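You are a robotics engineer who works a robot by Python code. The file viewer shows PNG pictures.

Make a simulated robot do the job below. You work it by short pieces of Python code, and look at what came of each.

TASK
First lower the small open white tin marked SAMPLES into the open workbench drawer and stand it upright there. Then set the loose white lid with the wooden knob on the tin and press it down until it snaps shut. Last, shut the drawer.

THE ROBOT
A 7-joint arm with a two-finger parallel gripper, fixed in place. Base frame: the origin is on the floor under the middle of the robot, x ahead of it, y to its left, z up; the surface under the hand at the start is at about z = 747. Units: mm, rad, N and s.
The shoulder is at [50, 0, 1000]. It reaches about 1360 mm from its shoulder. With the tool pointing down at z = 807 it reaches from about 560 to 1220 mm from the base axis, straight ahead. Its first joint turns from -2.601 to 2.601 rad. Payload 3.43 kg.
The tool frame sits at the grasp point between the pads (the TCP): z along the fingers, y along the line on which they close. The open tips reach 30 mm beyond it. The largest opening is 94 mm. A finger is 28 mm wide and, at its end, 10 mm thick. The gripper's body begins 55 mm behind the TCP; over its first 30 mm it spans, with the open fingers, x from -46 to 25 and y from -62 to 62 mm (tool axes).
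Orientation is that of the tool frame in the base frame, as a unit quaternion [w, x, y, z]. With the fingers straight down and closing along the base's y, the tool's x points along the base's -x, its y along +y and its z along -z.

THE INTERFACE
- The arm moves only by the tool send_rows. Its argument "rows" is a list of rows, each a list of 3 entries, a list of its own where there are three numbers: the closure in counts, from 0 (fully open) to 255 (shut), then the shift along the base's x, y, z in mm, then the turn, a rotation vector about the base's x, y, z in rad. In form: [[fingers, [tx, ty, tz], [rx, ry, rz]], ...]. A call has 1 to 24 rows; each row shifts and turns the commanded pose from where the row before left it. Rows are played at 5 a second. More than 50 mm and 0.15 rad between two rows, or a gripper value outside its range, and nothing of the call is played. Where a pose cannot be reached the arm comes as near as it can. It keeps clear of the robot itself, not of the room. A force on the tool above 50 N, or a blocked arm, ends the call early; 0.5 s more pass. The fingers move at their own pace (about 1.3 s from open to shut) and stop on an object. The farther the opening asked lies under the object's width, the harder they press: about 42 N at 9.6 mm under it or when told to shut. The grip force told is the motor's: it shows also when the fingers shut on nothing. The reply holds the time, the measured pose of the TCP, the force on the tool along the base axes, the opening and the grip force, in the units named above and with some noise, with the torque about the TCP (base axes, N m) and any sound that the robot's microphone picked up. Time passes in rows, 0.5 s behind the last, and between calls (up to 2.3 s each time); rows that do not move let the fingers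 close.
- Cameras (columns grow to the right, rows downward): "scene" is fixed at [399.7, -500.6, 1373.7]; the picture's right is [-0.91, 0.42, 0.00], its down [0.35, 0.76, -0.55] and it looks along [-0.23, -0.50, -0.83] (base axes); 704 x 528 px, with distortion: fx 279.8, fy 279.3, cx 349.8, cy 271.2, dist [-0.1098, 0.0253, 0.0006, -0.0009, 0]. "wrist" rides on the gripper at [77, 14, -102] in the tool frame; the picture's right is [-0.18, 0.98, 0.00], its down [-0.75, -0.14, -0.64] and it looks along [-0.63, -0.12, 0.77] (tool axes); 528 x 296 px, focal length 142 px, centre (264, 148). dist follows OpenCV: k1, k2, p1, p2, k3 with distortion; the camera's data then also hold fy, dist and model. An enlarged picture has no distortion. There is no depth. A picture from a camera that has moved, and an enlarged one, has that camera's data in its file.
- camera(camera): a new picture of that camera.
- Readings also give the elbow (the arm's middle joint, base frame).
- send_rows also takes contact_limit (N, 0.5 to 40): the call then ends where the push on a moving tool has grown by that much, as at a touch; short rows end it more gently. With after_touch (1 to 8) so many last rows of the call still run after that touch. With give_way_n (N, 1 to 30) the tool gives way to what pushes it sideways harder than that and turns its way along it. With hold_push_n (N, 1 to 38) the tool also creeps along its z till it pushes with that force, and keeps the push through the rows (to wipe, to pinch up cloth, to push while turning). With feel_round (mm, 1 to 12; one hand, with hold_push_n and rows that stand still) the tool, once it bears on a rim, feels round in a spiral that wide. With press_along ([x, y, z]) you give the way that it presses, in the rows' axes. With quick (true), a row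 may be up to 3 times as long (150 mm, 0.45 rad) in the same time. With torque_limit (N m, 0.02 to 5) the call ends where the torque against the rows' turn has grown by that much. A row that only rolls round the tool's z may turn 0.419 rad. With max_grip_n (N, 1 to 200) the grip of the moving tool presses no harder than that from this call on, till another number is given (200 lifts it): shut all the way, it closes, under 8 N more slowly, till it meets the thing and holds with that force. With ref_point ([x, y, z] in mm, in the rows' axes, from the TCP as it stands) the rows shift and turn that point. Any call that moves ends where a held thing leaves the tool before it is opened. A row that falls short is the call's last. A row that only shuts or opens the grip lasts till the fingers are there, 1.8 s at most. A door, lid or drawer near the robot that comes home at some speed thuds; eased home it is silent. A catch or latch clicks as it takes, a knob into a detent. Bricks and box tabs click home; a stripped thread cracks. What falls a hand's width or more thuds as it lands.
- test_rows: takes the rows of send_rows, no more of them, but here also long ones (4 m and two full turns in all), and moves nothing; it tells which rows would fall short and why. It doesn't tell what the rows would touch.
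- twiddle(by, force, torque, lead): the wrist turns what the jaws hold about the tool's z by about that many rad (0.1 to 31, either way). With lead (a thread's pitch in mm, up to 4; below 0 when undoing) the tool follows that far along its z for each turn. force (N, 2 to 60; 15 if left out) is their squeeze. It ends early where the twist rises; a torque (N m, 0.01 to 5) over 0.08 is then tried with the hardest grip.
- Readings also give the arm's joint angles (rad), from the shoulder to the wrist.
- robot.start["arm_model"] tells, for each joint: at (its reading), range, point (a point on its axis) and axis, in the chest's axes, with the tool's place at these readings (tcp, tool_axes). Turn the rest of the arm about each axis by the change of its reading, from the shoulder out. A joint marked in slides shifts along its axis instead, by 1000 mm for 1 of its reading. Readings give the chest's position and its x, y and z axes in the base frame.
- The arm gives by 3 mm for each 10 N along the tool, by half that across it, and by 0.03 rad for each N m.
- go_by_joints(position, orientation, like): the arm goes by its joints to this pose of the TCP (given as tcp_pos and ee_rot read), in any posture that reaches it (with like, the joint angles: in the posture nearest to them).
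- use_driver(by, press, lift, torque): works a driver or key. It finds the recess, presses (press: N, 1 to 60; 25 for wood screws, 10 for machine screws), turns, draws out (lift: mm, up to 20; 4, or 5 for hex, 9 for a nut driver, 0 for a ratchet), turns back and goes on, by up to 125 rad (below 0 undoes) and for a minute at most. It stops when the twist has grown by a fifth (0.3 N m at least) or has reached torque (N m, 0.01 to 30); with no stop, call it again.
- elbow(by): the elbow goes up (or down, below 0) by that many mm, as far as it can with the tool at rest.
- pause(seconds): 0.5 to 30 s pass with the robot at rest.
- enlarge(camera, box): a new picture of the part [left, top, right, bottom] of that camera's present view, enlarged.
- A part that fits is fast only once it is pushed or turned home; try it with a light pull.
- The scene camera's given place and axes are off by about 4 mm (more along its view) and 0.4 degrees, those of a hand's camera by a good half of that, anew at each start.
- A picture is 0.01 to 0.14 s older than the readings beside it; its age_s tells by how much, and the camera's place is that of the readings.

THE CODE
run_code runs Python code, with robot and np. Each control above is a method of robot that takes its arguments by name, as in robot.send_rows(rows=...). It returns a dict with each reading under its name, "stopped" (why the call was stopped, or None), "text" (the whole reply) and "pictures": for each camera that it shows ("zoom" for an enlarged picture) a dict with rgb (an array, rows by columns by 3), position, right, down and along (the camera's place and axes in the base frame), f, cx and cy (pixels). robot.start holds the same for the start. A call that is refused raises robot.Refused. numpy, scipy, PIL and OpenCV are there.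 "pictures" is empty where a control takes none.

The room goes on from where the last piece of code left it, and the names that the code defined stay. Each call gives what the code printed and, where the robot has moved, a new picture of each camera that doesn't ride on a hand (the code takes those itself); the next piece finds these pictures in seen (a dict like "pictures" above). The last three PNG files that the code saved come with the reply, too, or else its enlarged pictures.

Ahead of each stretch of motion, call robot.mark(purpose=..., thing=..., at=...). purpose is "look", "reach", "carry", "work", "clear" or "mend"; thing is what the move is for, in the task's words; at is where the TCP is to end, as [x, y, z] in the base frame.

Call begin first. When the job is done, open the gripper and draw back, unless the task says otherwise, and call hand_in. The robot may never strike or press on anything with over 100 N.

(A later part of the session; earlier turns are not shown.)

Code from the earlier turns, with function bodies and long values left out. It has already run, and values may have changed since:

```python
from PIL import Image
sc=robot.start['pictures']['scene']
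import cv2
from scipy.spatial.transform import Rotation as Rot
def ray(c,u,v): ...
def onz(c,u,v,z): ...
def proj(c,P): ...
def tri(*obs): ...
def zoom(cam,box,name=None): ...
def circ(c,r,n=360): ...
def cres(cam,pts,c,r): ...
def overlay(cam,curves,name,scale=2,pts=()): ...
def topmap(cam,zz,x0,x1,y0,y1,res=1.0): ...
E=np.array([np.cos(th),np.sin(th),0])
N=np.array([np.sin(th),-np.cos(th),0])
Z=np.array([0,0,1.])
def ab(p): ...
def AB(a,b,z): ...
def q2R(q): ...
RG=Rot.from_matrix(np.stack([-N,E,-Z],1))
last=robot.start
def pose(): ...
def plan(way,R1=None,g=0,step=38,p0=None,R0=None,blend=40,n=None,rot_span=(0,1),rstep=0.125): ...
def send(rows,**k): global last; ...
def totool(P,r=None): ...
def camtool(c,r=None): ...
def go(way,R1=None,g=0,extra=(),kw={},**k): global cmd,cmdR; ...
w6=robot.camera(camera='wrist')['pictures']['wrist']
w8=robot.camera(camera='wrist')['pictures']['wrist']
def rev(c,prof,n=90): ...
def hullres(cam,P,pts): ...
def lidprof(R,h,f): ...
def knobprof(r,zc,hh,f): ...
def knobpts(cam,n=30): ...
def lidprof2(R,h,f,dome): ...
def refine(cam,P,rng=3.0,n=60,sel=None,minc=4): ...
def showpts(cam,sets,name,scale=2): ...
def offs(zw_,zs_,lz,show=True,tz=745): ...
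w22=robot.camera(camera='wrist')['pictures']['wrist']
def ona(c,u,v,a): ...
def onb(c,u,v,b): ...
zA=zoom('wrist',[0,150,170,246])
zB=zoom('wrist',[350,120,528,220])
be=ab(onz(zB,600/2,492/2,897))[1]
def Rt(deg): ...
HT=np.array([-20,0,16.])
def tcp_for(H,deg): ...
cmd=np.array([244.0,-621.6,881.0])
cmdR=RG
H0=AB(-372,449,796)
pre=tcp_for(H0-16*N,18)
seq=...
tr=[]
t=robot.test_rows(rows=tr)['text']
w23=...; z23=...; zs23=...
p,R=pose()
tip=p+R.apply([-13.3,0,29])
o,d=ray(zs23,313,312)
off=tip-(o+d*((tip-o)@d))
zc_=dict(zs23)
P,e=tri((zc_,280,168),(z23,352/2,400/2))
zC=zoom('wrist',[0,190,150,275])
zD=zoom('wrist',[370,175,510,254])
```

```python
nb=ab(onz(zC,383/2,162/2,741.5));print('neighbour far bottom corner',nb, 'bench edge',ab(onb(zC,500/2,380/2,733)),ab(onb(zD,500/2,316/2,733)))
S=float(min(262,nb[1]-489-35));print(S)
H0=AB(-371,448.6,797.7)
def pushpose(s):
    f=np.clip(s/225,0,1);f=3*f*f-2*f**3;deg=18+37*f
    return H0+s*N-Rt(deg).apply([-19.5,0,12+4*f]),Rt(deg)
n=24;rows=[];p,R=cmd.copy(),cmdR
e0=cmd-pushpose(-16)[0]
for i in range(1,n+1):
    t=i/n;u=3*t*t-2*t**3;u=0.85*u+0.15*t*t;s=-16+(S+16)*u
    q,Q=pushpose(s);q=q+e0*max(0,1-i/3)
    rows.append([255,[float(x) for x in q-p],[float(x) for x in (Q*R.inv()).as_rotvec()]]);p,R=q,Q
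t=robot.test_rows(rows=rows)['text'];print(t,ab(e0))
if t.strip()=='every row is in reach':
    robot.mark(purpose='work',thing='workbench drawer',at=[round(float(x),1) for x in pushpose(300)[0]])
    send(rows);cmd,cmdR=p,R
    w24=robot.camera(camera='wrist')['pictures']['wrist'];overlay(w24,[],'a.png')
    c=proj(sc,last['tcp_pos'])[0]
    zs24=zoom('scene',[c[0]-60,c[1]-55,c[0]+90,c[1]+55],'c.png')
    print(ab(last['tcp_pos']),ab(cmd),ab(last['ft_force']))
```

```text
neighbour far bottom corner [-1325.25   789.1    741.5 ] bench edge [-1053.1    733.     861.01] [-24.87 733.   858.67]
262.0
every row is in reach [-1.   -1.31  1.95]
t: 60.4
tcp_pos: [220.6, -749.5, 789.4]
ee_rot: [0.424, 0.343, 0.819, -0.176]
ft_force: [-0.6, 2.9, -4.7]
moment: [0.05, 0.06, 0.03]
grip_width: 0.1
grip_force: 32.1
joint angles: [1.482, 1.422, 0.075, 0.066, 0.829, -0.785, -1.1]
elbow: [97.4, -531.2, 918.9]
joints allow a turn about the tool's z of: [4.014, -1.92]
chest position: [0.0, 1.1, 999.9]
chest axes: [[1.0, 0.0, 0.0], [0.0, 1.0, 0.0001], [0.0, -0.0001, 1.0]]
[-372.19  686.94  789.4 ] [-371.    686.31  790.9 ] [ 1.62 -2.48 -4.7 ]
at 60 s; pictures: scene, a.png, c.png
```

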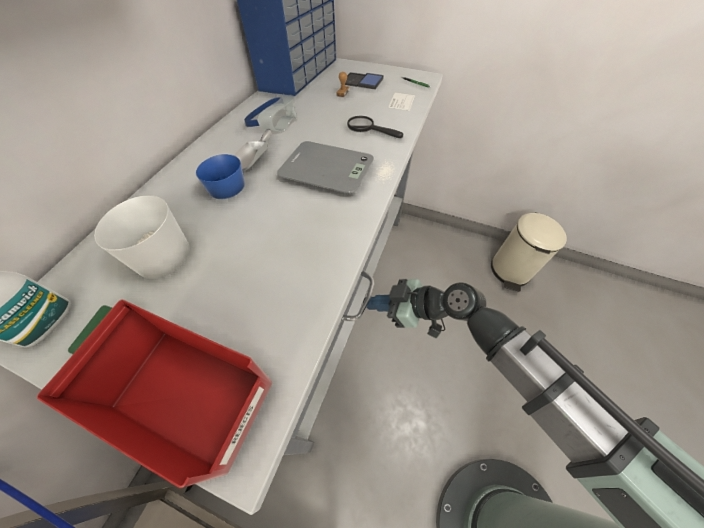

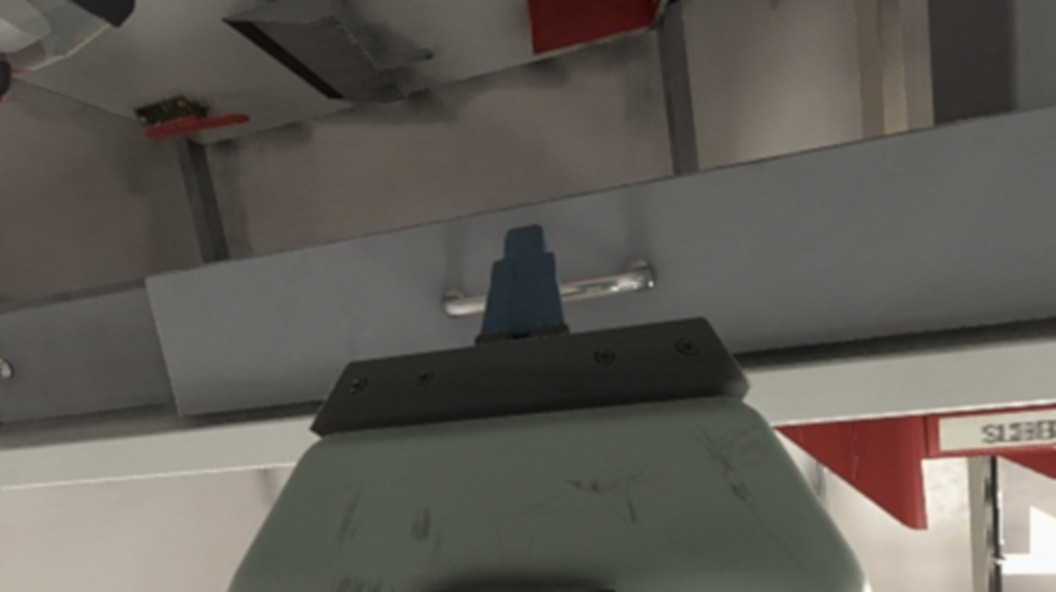

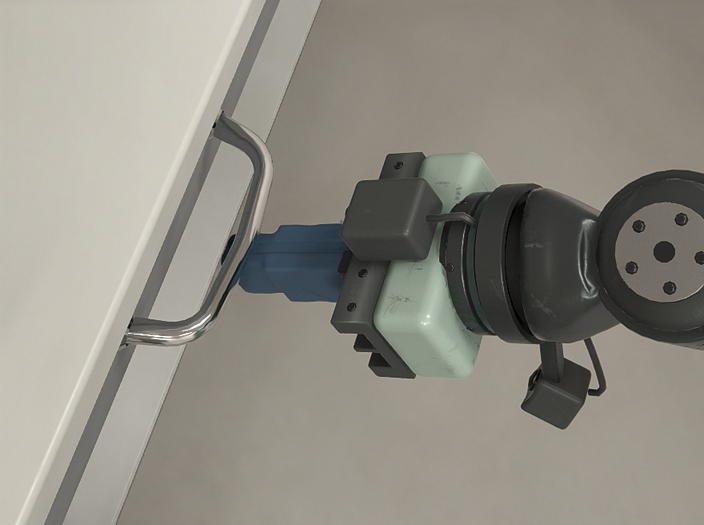

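```python
send([[255,list(s*N),[0,0,0]] for s in [3,5,5,5,5,4,3]+[2]*10],contact_limit=10)
r25=last
w25=robot.camera(camera='wrist')['pictures']['wrist'];overlay(w25,[],'a.png')
z25=zoom('wrist',[0,125,180,226]);overlay(z25,[],'b.png')
c=proj(sc,last['tcp_pos'])[0]
zs25=zoom('scene',[c[0]-60,c[1]-55,c[0]+90,c[1]+55],'c.png')
print(ab(last['tcp_pos']),ab(last['ft_force']))
```

```text
t: 64.2
tcp_pos: [249.8, -777.0, 790.3]
ee_rot: [0.425, 0.342, 0.819, -0.176]
ft_force: [-2.7, 2.9, -2.6]
moment: [0.05, 0.0, -0.02]
grip_width: 0.1
grip_force: 32.5
joint angles: [1.443, 1.429, 0.091, 0.082, 0.803, -0.764, -1.056]
elbow: [121.0, -561.8, 923.4]
joints allow a turn about the tool's z of: [4.014, -1.92]
chest position: [0.0, 1.2, 999.9]
chest axes: [[1.0, 0.0, 0.0], [0.0, 1.0, 0.0], [0.0, 0.0, 1.0]]
heard: click
stopped in row 16: the force on the tool changed by as much as was asked; the commanded pose now lies on the row's line, as far along as the tool got
[-370.88  727.03  790.3 ] [ 0.13 -3.96 -2.6 ]
at 64 s; pictures: scene, a.png, b.png, c.png
```

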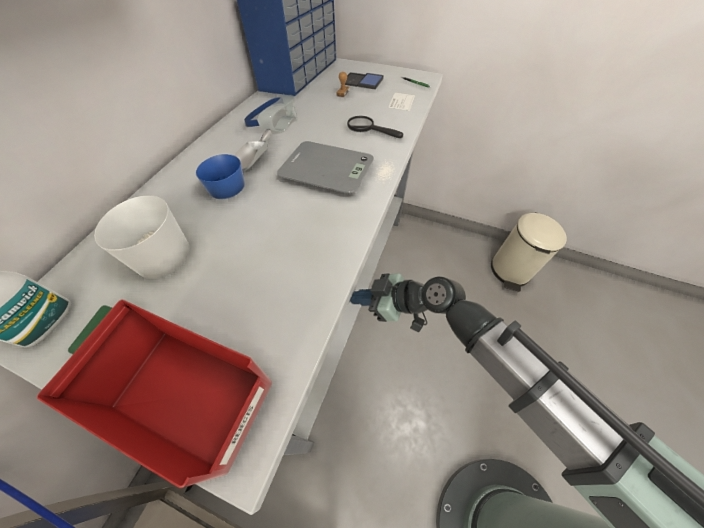

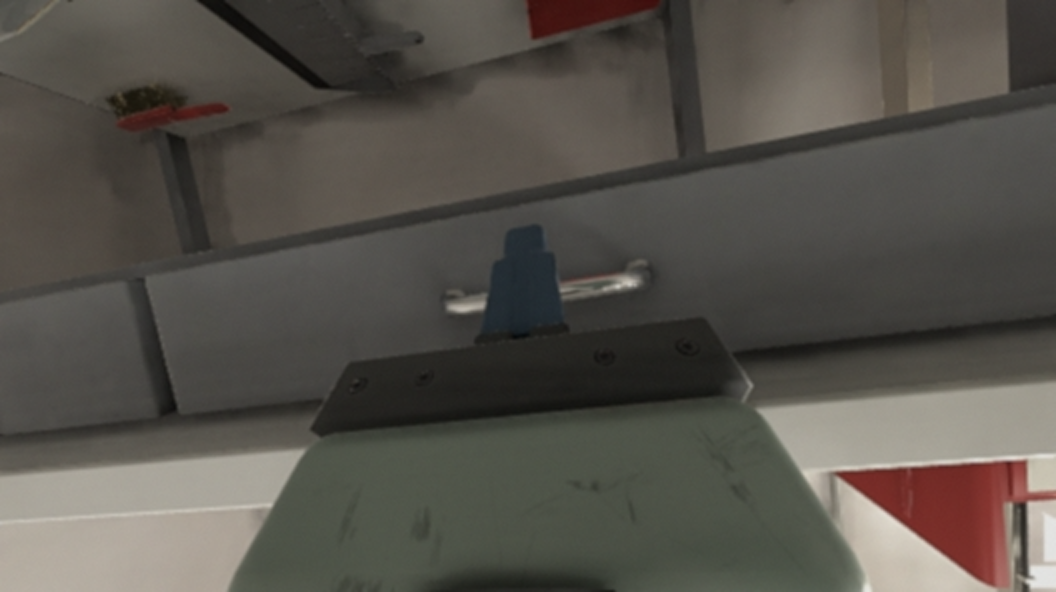

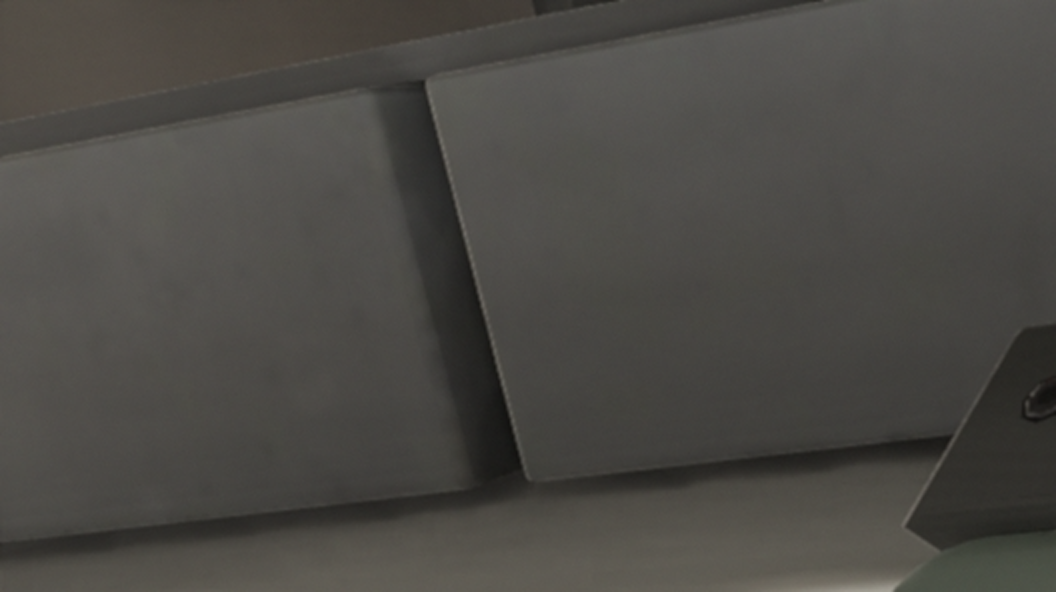

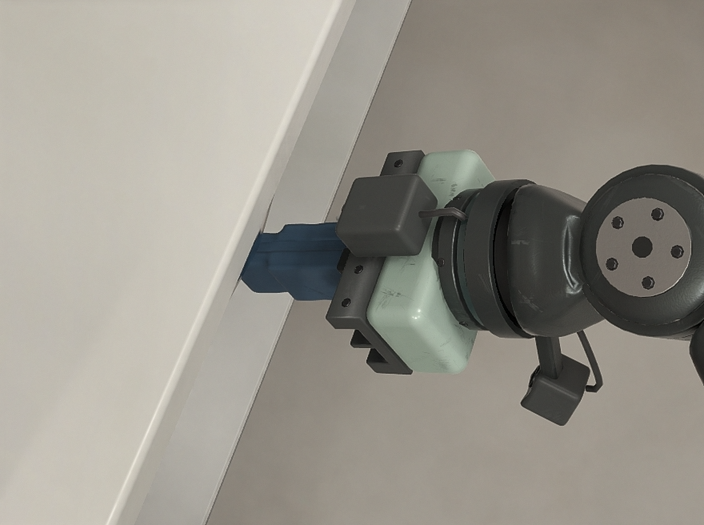

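```python
cmd=AB(-371,727.5,790.9)
end=AB(-371,610,820)
robot.mark(purpose='clear',thing='workbench drawer',at=[round(float(x),1) for x in end])
go([AB(-371,685,790.9),end],g=lambda t:255*(1-np.clip((t-0.2)/0.5,0,1)),step=22,blend=25)
w26=robot.camera(camera='wrist')['pictures']['wrist'];overlay(w26,[],'a.png')
s26=robot.camera(camera='scene')['pictures']['scene']
d=np.abs(cv2.GaussianBlur(s26['rgb'].astype(float),(0,0),1)-cv2.GaussianBlur(sc['rgb'].astype(float),(0,0),1)).max(2)
Image.fromarray(np.clip(d*4,0,255).astype(np.uint8)).save('b.png')
```

```text
t: 66.2
tcp_pos: [164.5, -694.2, 819.6]
ee_rot: [0.428, 0.342, 0.818, -0.176]
ft_force: [1.1, 0.2, -0.3]
moment: [-0.03, -0.01, 0.0]
grip_width: 94.0
grip_force: 0.1
joint angles: [1.571, 1.457, 0.044, 0.037, 0.855, -0.873, -1.15]
elbow: [52.4, -477.9, 942.5]
joints allow a turn about the tool's z of: [4.014, -1.745]
chest position: [0.0, 1.2, 999.9]
chest axes: [[1.0, 0.0, 0.0], [0.0, 1.0, 0.0], [0.0, 0.0, 1.0]]
at 66 s; pictures: scene, a.png, b.png
```

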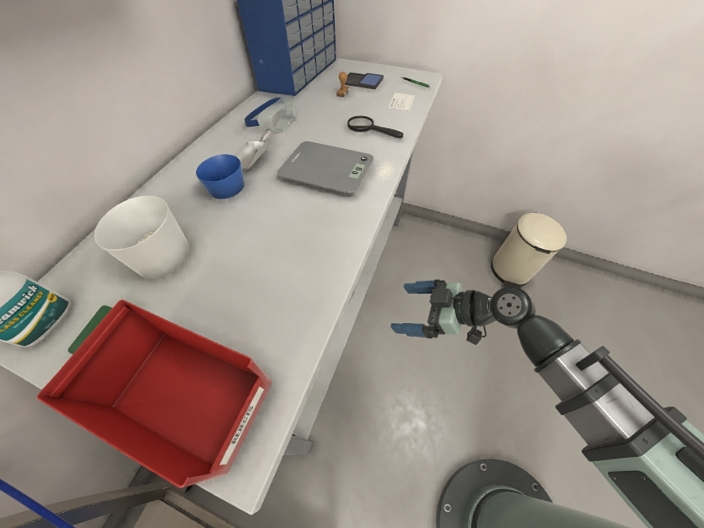

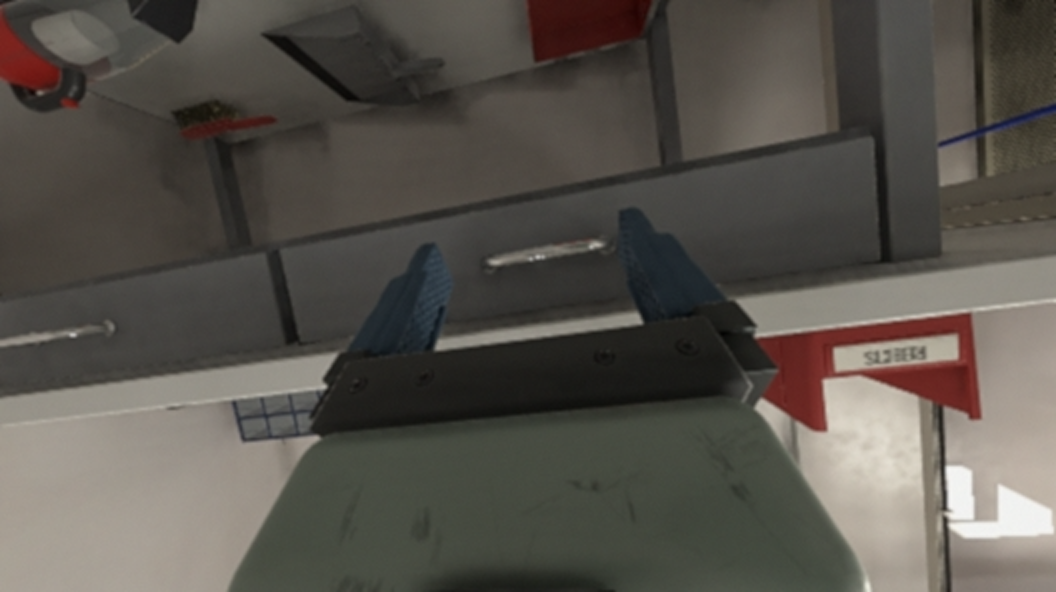

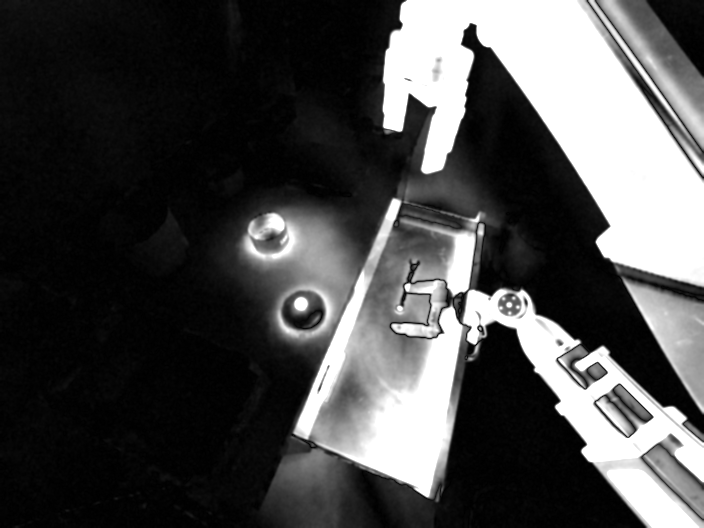

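Request:
hand_in()

```text
Handed in.
```

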